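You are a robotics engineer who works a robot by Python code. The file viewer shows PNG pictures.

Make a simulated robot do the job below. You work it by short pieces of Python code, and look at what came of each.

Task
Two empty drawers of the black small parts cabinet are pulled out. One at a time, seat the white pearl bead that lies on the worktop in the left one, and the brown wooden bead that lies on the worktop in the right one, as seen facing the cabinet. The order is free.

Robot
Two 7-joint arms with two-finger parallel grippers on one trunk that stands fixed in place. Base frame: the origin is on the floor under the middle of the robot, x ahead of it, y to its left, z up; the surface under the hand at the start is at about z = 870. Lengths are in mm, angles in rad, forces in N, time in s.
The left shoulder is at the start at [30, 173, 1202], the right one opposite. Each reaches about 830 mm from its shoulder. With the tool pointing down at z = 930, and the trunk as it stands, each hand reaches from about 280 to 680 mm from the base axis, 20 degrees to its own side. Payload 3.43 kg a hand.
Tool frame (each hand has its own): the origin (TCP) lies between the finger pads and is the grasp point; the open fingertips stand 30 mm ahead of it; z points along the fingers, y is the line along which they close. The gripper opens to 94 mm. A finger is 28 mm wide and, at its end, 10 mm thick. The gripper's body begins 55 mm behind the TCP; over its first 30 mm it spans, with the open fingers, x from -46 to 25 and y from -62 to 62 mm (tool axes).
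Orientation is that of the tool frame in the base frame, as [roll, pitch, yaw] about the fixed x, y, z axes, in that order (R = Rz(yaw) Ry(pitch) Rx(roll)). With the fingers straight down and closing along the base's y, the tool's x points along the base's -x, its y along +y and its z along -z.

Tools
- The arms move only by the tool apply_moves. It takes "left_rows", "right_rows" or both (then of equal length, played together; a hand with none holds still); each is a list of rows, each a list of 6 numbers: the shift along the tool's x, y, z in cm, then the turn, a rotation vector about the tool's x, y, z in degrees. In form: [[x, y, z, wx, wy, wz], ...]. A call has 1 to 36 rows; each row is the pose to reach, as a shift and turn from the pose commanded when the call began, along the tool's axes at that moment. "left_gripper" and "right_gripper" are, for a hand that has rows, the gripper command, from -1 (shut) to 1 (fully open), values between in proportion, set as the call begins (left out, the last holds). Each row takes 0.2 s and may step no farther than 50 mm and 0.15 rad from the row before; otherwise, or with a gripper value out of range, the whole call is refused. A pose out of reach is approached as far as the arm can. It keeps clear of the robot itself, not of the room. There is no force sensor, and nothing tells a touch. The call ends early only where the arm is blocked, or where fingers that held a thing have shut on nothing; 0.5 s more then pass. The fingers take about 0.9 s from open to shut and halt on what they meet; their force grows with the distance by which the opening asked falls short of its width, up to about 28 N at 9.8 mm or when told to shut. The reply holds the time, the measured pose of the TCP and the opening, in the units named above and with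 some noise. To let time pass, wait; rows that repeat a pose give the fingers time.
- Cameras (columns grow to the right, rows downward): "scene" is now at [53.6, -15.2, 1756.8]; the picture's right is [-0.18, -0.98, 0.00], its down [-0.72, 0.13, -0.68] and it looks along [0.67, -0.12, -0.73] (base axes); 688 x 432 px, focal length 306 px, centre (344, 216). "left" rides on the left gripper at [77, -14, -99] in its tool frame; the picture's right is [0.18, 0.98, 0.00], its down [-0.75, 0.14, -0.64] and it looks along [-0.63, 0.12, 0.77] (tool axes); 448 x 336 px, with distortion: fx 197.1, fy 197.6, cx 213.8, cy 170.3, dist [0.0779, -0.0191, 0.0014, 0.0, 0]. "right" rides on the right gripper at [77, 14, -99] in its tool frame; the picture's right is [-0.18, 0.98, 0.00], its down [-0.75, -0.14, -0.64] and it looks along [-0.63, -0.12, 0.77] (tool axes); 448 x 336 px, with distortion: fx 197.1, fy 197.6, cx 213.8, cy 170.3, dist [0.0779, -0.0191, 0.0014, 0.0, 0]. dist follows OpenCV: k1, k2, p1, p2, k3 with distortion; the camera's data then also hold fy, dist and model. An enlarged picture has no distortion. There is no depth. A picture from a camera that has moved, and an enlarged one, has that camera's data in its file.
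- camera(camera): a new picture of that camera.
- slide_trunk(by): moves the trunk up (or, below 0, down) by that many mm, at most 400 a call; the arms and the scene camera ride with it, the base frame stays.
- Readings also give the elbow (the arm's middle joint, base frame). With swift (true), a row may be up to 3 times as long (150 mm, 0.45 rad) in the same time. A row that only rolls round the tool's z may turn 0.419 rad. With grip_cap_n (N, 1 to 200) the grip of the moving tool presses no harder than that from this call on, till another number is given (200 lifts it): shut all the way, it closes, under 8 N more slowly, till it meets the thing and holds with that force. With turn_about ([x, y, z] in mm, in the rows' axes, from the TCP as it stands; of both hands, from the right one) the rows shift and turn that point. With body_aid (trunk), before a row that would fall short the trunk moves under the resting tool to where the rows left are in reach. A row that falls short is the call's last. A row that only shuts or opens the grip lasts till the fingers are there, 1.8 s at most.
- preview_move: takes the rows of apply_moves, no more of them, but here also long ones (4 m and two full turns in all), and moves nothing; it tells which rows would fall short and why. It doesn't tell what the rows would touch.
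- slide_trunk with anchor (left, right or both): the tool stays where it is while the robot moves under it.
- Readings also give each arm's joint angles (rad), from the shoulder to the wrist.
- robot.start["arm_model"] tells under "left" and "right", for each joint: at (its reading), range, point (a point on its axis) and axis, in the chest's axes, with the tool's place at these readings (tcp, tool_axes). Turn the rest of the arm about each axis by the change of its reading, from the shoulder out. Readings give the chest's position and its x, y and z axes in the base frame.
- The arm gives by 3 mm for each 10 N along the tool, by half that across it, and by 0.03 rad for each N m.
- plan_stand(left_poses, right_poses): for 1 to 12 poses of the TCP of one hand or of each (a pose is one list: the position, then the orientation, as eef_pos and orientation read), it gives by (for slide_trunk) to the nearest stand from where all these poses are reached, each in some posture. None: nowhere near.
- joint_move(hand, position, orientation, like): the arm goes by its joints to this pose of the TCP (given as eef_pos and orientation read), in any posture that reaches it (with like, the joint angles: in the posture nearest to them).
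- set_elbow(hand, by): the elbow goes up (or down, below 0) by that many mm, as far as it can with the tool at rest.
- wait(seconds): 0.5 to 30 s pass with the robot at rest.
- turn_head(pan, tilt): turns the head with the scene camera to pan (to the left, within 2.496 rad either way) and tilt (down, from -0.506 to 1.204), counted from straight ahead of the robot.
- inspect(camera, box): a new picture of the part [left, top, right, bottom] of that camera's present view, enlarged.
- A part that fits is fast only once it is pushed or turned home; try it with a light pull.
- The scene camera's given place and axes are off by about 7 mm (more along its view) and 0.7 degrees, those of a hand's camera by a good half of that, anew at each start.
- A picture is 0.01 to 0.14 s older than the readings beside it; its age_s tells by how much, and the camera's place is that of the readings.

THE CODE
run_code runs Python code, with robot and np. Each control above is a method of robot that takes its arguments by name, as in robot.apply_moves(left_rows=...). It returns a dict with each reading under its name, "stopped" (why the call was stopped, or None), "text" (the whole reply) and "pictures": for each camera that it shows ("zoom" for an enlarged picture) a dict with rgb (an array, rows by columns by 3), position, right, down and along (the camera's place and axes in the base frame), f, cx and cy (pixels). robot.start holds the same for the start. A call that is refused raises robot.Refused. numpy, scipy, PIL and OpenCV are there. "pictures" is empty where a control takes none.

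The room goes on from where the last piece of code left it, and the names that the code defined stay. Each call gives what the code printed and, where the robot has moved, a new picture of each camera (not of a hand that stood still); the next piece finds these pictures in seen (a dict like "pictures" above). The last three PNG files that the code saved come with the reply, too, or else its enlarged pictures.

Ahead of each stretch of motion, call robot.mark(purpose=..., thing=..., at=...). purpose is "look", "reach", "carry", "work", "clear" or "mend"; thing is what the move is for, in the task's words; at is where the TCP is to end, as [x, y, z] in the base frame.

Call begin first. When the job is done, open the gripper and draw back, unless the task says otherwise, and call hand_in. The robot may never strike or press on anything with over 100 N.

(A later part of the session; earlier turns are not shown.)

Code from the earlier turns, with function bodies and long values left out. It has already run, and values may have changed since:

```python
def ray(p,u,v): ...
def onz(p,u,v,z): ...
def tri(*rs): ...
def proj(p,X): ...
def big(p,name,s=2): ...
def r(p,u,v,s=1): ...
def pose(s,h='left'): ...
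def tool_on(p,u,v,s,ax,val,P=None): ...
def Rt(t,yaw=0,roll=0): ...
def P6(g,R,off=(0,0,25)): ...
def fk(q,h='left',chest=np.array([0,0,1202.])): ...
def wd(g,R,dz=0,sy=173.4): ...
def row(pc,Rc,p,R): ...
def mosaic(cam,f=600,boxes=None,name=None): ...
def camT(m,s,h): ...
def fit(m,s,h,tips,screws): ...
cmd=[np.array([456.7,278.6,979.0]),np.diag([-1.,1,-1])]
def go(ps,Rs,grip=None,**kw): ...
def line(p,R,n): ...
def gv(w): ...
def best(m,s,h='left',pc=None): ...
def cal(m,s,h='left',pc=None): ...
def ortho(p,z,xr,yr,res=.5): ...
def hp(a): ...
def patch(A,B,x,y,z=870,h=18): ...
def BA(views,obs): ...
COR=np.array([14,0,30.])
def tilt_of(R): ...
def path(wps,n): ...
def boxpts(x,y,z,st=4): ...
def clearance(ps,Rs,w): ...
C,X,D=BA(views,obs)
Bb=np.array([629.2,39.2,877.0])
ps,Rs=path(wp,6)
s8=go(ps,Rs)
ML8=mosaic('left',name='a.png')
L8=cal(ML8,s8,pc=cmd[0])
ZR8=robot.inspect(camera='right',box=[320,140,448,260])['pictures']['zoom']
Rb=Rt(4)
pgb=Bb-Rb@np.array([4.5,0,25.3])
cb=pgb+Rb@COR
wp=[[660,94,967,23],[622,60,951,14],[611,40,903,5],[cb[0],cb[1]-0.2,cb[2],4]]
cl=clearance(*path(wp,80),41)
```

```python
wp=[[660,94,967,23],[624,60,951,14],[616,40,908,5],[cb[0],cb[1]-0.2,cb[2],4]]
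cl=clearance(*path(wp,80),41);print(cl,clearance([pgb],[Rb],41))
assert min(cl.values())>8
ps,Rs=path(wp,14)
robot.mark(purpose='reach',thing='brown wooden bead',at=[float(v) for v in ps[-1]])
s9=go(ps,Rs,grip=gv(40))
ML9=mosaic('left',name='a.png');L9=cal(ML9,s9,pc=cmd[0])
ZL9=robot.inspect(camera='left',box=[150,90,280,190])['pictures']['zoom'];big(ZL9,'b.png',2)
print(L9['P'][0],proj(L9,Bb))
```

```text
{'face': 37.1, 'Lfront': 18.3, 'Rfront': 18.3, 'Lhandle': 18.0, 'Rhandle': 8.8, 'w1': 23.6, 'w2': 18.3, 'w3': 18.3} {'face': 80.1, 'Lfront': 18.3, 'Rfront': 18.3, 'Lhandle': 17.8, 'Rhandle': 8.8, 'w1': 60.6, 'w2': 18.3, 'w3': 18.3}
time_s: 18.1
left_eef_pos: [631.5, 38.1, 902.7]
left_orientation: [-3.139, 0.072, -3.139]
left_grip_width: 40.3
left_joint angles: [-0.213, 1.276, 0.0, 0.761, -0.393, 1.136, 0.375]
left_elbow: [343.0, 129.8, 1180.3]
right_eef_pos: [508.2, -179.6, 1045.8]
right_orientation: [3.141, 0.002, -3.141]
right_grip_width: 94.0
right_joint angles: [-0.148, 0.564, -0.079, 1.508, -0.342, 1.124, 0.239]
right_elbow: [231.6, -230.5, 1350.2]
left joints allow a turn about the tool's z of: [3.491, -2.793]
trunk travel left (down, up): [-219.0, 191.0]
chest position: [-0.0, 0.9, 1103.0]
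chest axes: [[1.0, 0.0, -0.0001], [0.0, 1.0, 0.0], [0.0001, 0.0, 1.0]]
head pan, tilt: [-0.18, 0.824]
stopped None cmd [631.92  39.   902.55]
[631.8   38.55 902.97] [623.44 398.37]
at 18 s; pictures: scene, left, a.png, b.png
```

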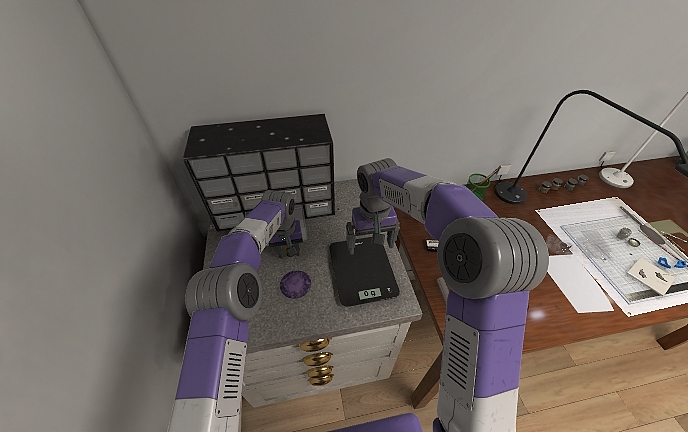

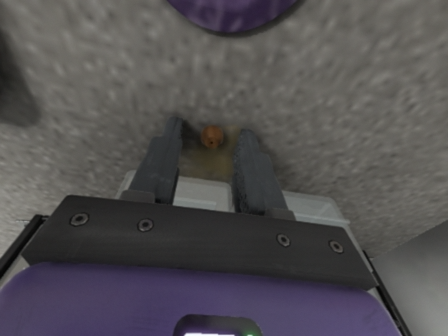

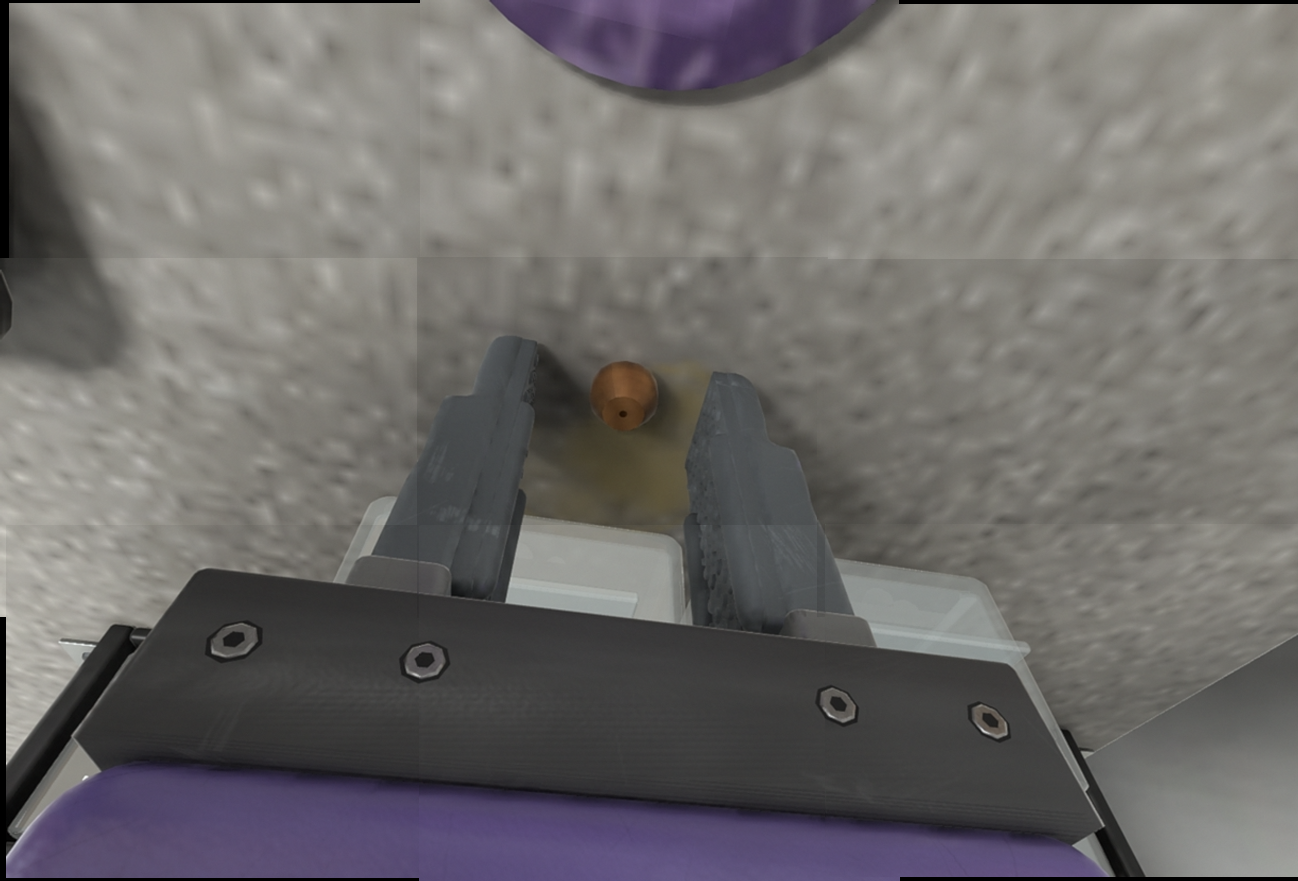

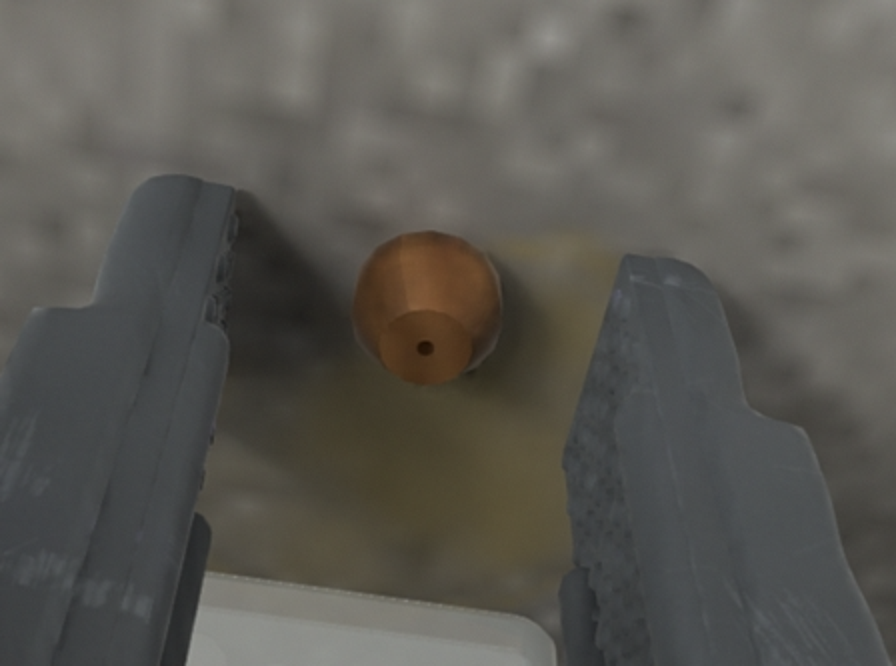

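```python
robot.mark(purpose='reach',thing='brown wooden bead',at=[float(v) for v in cmd[0]])
s10=go([cmd[0]],[cmd[1]],grip=-1,grip_cap_n=9)
ZL10=robot.inspect(camera='left',box=[150,90,280,190])['pictures']['zoom'];big(ZL10,'a.png',2)
wp=[[616,38,912,9],[630,33,955,18],[664,27,970,25],[697,24,953,28],[718.5,24,883.6,28]]
print(clearance(*path(wp,100),16))
ps,Rs=path(wp,20)
print(clearance(ps[-1:],Rs[-1:],31))
print(robot.preview_move(left_rows=[row(cmd[0],cmd[1],p,R) for p,R in zip(ps,Rs)])['text'])
print([round(float(np.linalg.norm(p-R@np.array([0,0,205.])-[30,174,1102.7]))) for p,R in zip(ps,Rs)])
```

```text
time_s: 20.5
left_eef_pos: [631.4, 38.3, 902.7]
left_orientation: [-3.139, 0.072, -3.139]
left_grip_width: 15.2
left_joint angles: [-0.213, 1.274, 0.0, 0.761, -0.393, 1.136, 0.375]
left_elbow: [343.0, 129.8, 1180.3]
right_eef_pos: [508.1, -179.6, 1045.8]
right_orientation: [3.141, 0.002, -3.141]
right_grip_width: 94.0
right_joint angles: [-0.148, 0.564, -0.079, 1.508, -0.342, 1.124, 0.239]
right_elbow: [231.6, -230.5, 1350.2]
left joints allow a turn about the tool's z of: [3.491, -2.793]
trunk travel left (down, up): [-219.0, 191.0]
chest position: [-0.1, 0.9, 1103.0]
chest axes: [[1.0, 0.0, 0.0], [0.0, 1.0, 0.0], [0.0, 0.0, 1.0]]
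head pan, tilt: [-0.18, 0.824]
stopped None cmd [631.92  39.   902.55]
{'face': 20.0, 'Lfront': 11.5, 'Rfront': 9.0, 'Lhandle': 29.5, 'Rhandle': 8.9, 'w1': 60.8, 'w2': 11.5, 'w3': 11.5}
{'face': 24.4, 'Lfront': 11.5, 'Rfront': 9.0, 'Lhandle': 34.7, 'Rhandle': 26.2, 'w1': 73.9, 'w2': 6.9, 'w3': 11.3}
every row is in reach
[602, 599, 595, 590, 584, 577, 571, 566, 564, 570, 578, 588, 595, 600, 604, 607, 608, 609, 609, 609]
at 21 s; pictures: scene, left, a.png
```

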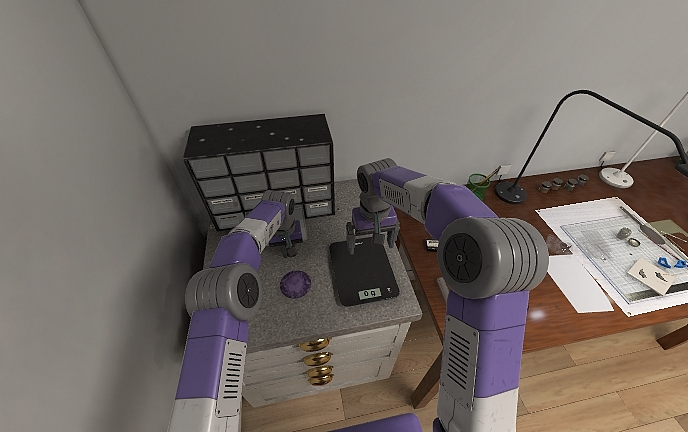

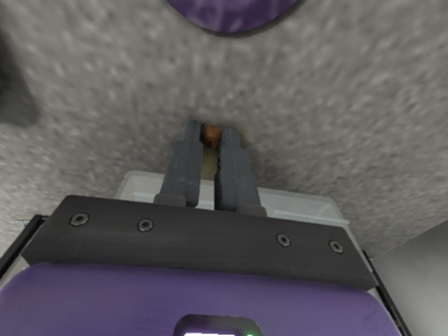

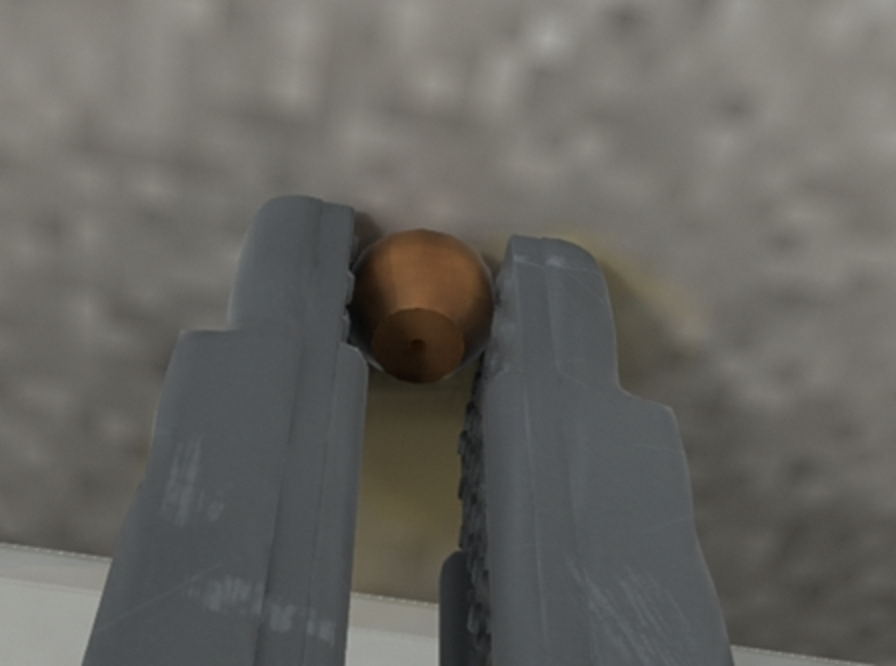

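```python
wp=[[616,38,912,9],[630,33,955,18],[664,26,970,25],[698,23,953,28],[719,22.5,883.3,28]]
ps,Rs=path(wp,19)
robot.mark(purpose='carry',thing='brown wooden bead',at=[float(v) for v in ps[-1]])
s11=go(ps,Rs)
ML11=mosaic('left',name='a.png');L11=cal(ML11,s11)
ZR11=robot.inspect(camera='right',box=[320,140,448,260])['pictures']['zoom'];big(ZR11,'b.png',2)
print(L11['P'][0]+L11['P'][1]@COR,[proj(L11,X[k]) for k in ('jTL','jBL','jTR','jBR')])
```

```text
time_s: 24.6
left_eef_pos: [716.5, 23.4, 915.4]
left_orientation: [3.142, 0.491, -3.139]
left_grip_width: 15.1
left_joint angles: [-0.26, 1.349, -0.087, 0.66, -0.497, 0.777, 0.466]
left_elbow: [343.8, 112.3, 1163.8]
right_eef_pos: [508.2, -179.6, 1045.8]
right_orientation: [3.141, 0.002, -3.141]
right_grip_width: 94.0
right_joint angles: [-0.148, 0.564, -0.079, 1.508, -0.342, 1.124, 0.239]
right_elbow: [231.6, -230.5, 1350.2]
left joints allow a turn about the tool's z of: [3.665, -2.793]
trunk travel left (down, up): [-219.0, 191.0]
chest position: [-0.0, 0.9, 1103.0]
chest axes: [[1.0, 0.0, -0.0001], [0.0, 1.0, 0.0], [0.0001, 0.0, 1.0]]
head pan, tilt: [-0.18, 0.824]
stopped None cmd [717.28  22.5  916.36]
[719.27  23.12 883.49] [array([855.8, 511.9]), array([851.54, 426.92]), array([390.18, 444.  ]), array([411.52, 360.03])]
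at 25 s; pictures: scene, left, a.png, b.png
```

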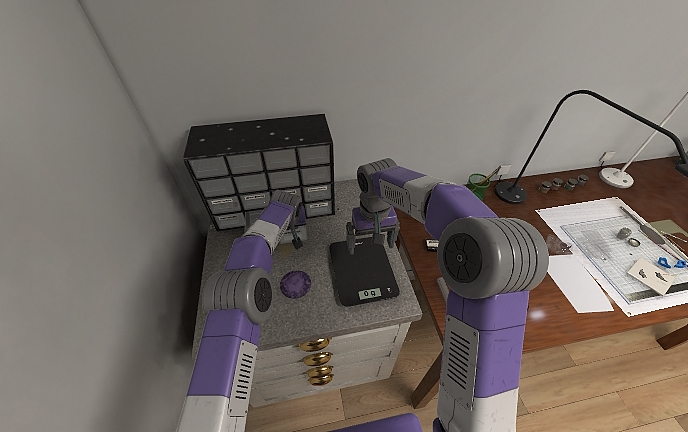

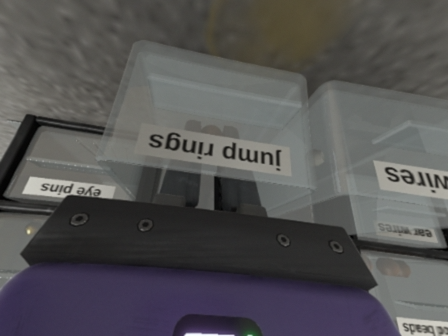

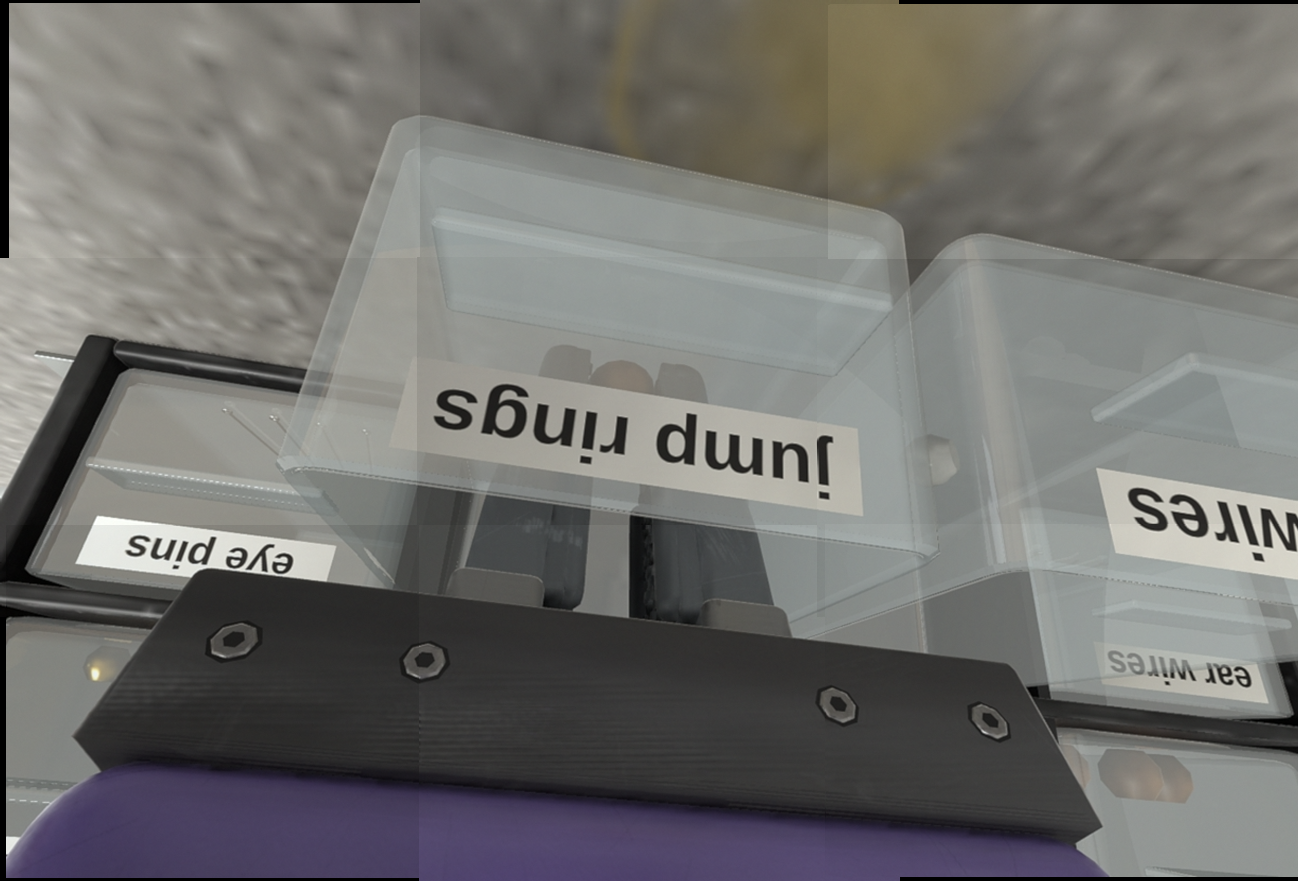

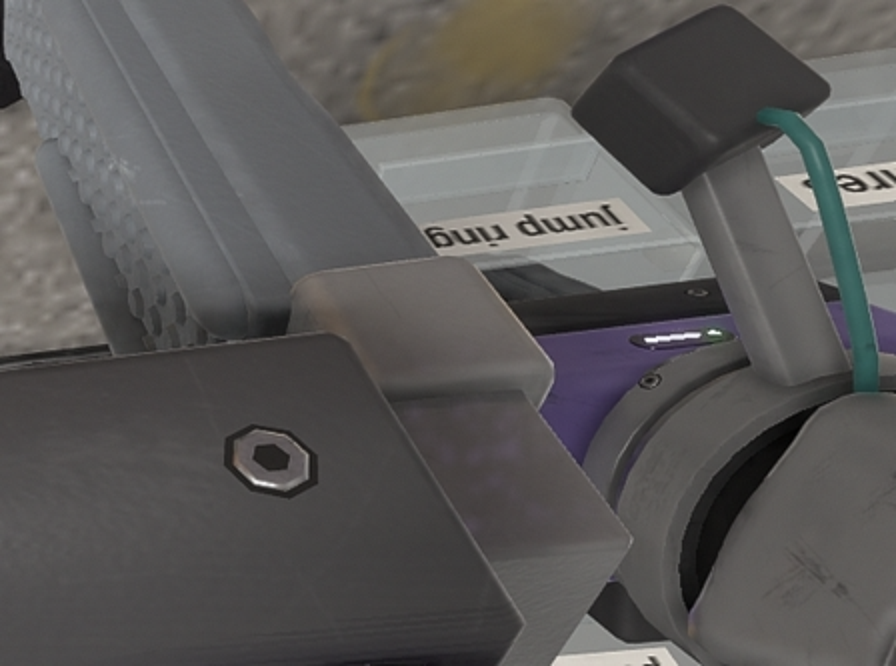

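```python
end=np.array([540,200,1030.])-Rt(15)@COR
robot.mark(purpose='clear',thing='brown wooden bead',at=[float(v) for v in end])
s12=go([cmd[0]],[cmd[1]],grip=gv(29))
assert s12['stopped'] is None and s12['left_grip_width']>24
s13=go(*path([[690,22.5,972,28]],6))
assert s13['stopped'] is None
ML13=mosaic('left',name='a.png');L13=cal(ML13,s13)
wp=[[540,200,1030,15]]
cl=clearance(*path(wp,40),94);print(cl);assert min(cl.values())>15
s14=go(*path(wp,10),grip=1)
ZF=robot.inspect(camera='scene',box=[230,190,325,260])['pictures']['zoom'];big(ZF,'b.png',2)
ML14=mosaic('left',name='c.png');L14=cal(ML14,s14)
```

```text
time_s: 25.4
left_eef_pos: [716.4, 23.5, 915.3]
left_orientation: [3.142, 0.491, -3.139]
left_grip_width: 29.1
left_joint angles: [-0.26, 1.349, -0.087, 0.661, -0.497, 0.777, 0.468]
left_elbow: [343.8, 112.3, 1163.8]
right_eef_pos: [508.1, -179.6, 1045.8]
right_orientation: [3.141, 0.002, -3.141]
right_grip_width: 94.0
right_joint angles: [-0.148, 0.564, -0.079, 1.508, -0.342, 1.124, 0.239]
right_elbow: [231.6, -230.5, 1350.2]
left joints allow a turn about the tool's z of: [3.665, -2.793]
trunk travel left (down, up): [-219.0, 191.0]
chest position: [-0.1, 0.9, 1103.0]
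chest axes: [[1.0, 0.0, 0.0], [0.0, 1.0, 0.0], [0.0, 0.0, 1.0]]
head pan, tilt: [-0.18, 0.824]
stopped None cmd [717.28  22.5  916.36]
time_s: 27.1
left_eef_pos: [686.7, 24.9, 1003.8]
left_orientation: [3.142, 0.491, -3.139]
left_grip_width: 29.1
left_joint angles: [-0.34, 1.084, -0.11, 0.93, -0.499, 0.796, 0.513]
left_elbow: [316.8, 123.1, 1249.0]
right_eef_pos: [508.0, -179.6, 1045.9]
right_orientation: [3.141, 0.002, -3.141]
right_grip_width: 94.0
right_joint angles: [-0.148, 0.564, -0.079, 1.508, -0.342, 1.124, 0.239]
right_elbow: [231.6, -230.5, 1350.2]
left joints allow a turn about the tool's z of: [3.665, -2.967]
trunk travel left (down, up): [-219.0, 191.0]
chest position: [-0.2, 0.9, 1103.0]
chest axes: [[1.0, 0.0, 0.0001], [0.0, 1.0, 0.0], [-0.0001, 0.0, 1.0]]
head pan, tilt: [-0.18, 0.824]
stopped None cmd [ 688.28   22.5  1005.06]
{'face': 41.5, 'Lfront': 33.8, 'Rfront': 33.4, 'Lhandle': 57.1, 'Rhandle': 56.7, 'w1': 59.2, 'w2': 30.1, 'w3': 30.1}
time_s: 29.5
left_eef_pos: [545.6, 201.3, 1063.8]
left_orientation: [3.139, 0.268, 3.139]
left_grip_width: 94.0
left_joint angles: [-0.094, 0.492, -0.044, 1.569, -0.445, 0.869, 0.262]
left_elbow: [213.5, 250.9, 1358.6]
right_eef_pos: [508.1, -179.6, 1045.8]
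right_orientation: [3.141, 0.002, -3.141]
right_grip_width: 94.0
right_joint angles: [-0.148, 0.562, -0.079, 1.506, -0.34, 1.127, 0.239]
right_elbow: [231.6, -236.7, 1347.1]
left joints allow a turn about the tool's z of: [3.491, -3.84]
trunk travel left (down, up): [-219.0, 191.0]
chest position: [-1.2, 0.0, 1101.6]
chest axes: [[1.0, 0.0, 0.0], [0.0, 1.0, 0.0], [0.0, 0.0, 1.0]]
head pan, tilt: [-0.18, 0.824]
stopped None cmd [ 545.76  200.   1062.6 ]
at 29 s; pictures: scene, left, a.png, b.png, c.png
```

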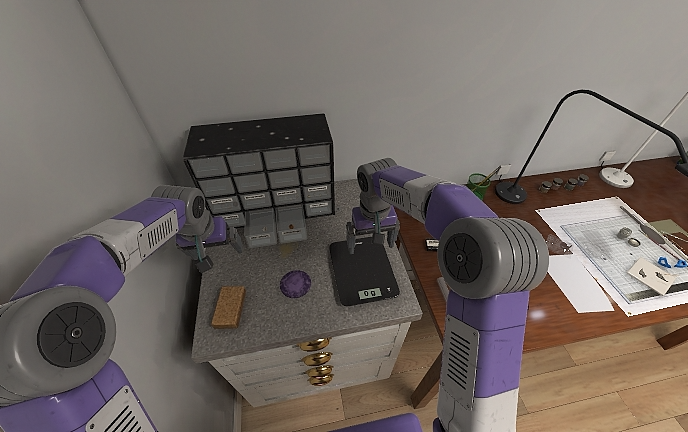

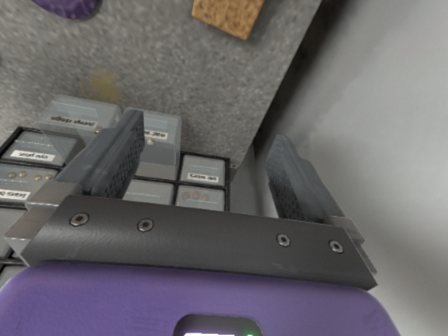

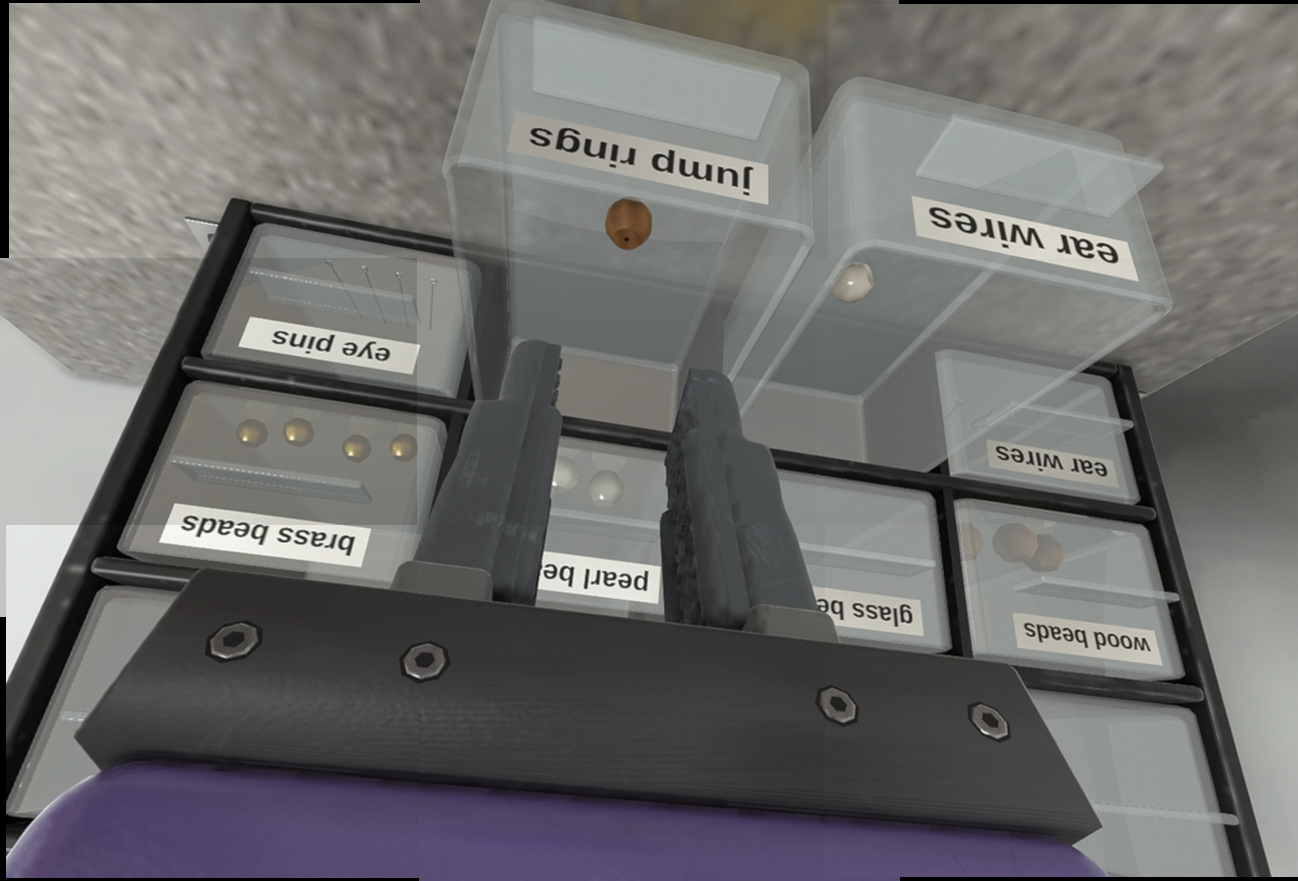

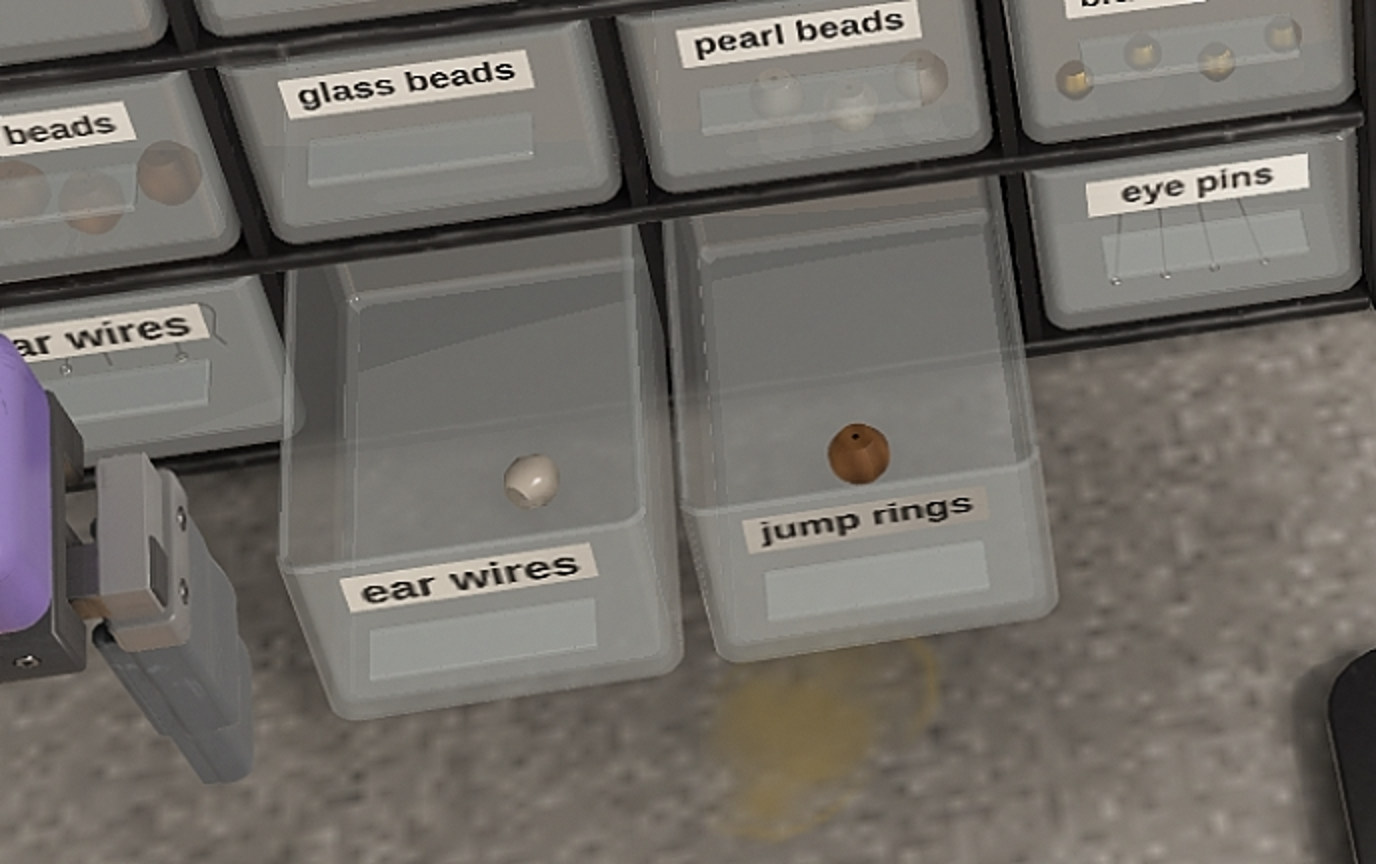

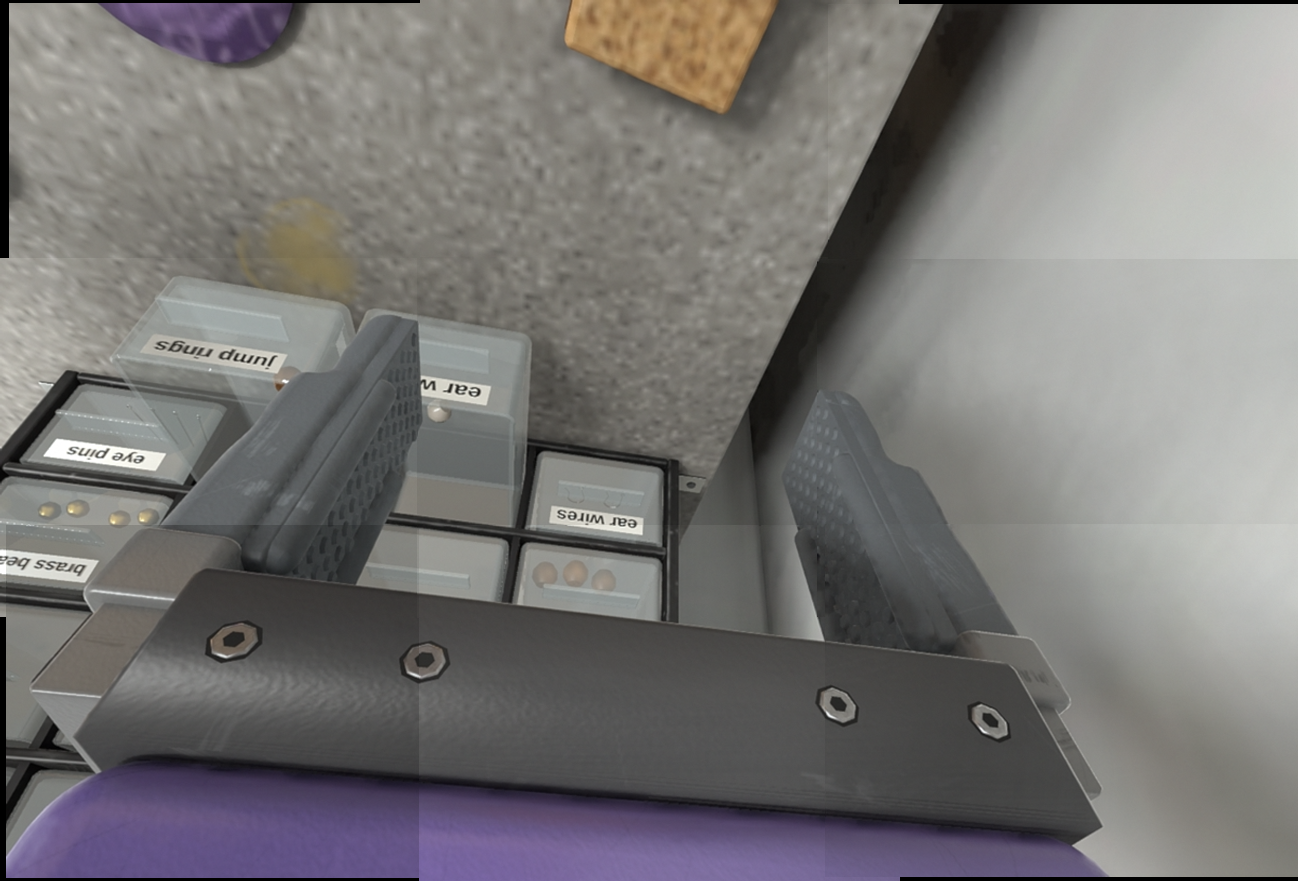

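```python
print('pearl',onz(L8,608,245,889),onz(L13,853,282,889),onz(L14,439,411,889))
print('brown',onz(L13,629,223,889),onz(L14,287,379,889))
print('labels',tri(ray(L13,768,205),ray(L14,276,374))[0],X['jTL'],tri(ray(L13,1138,281),ray(L14,488,406))[0],X['earTL'])
```

```text
pearl [735.43 108.96 889.  ] [735.47 110.02 889.  ] [737.27 109.93 889.  ]
brown [728.99  23.74 889.  ] [729.32  22.49 889.  ]
labels [670.37  51.17 938.09] [671.24  50.7  936.55] [671.37 149.58 936.53] [670.71 147.77 936.66]
at 29 s; pictures: none, as the robot has not moved
```

Request:
hand_in()

```text
Handed in.
```

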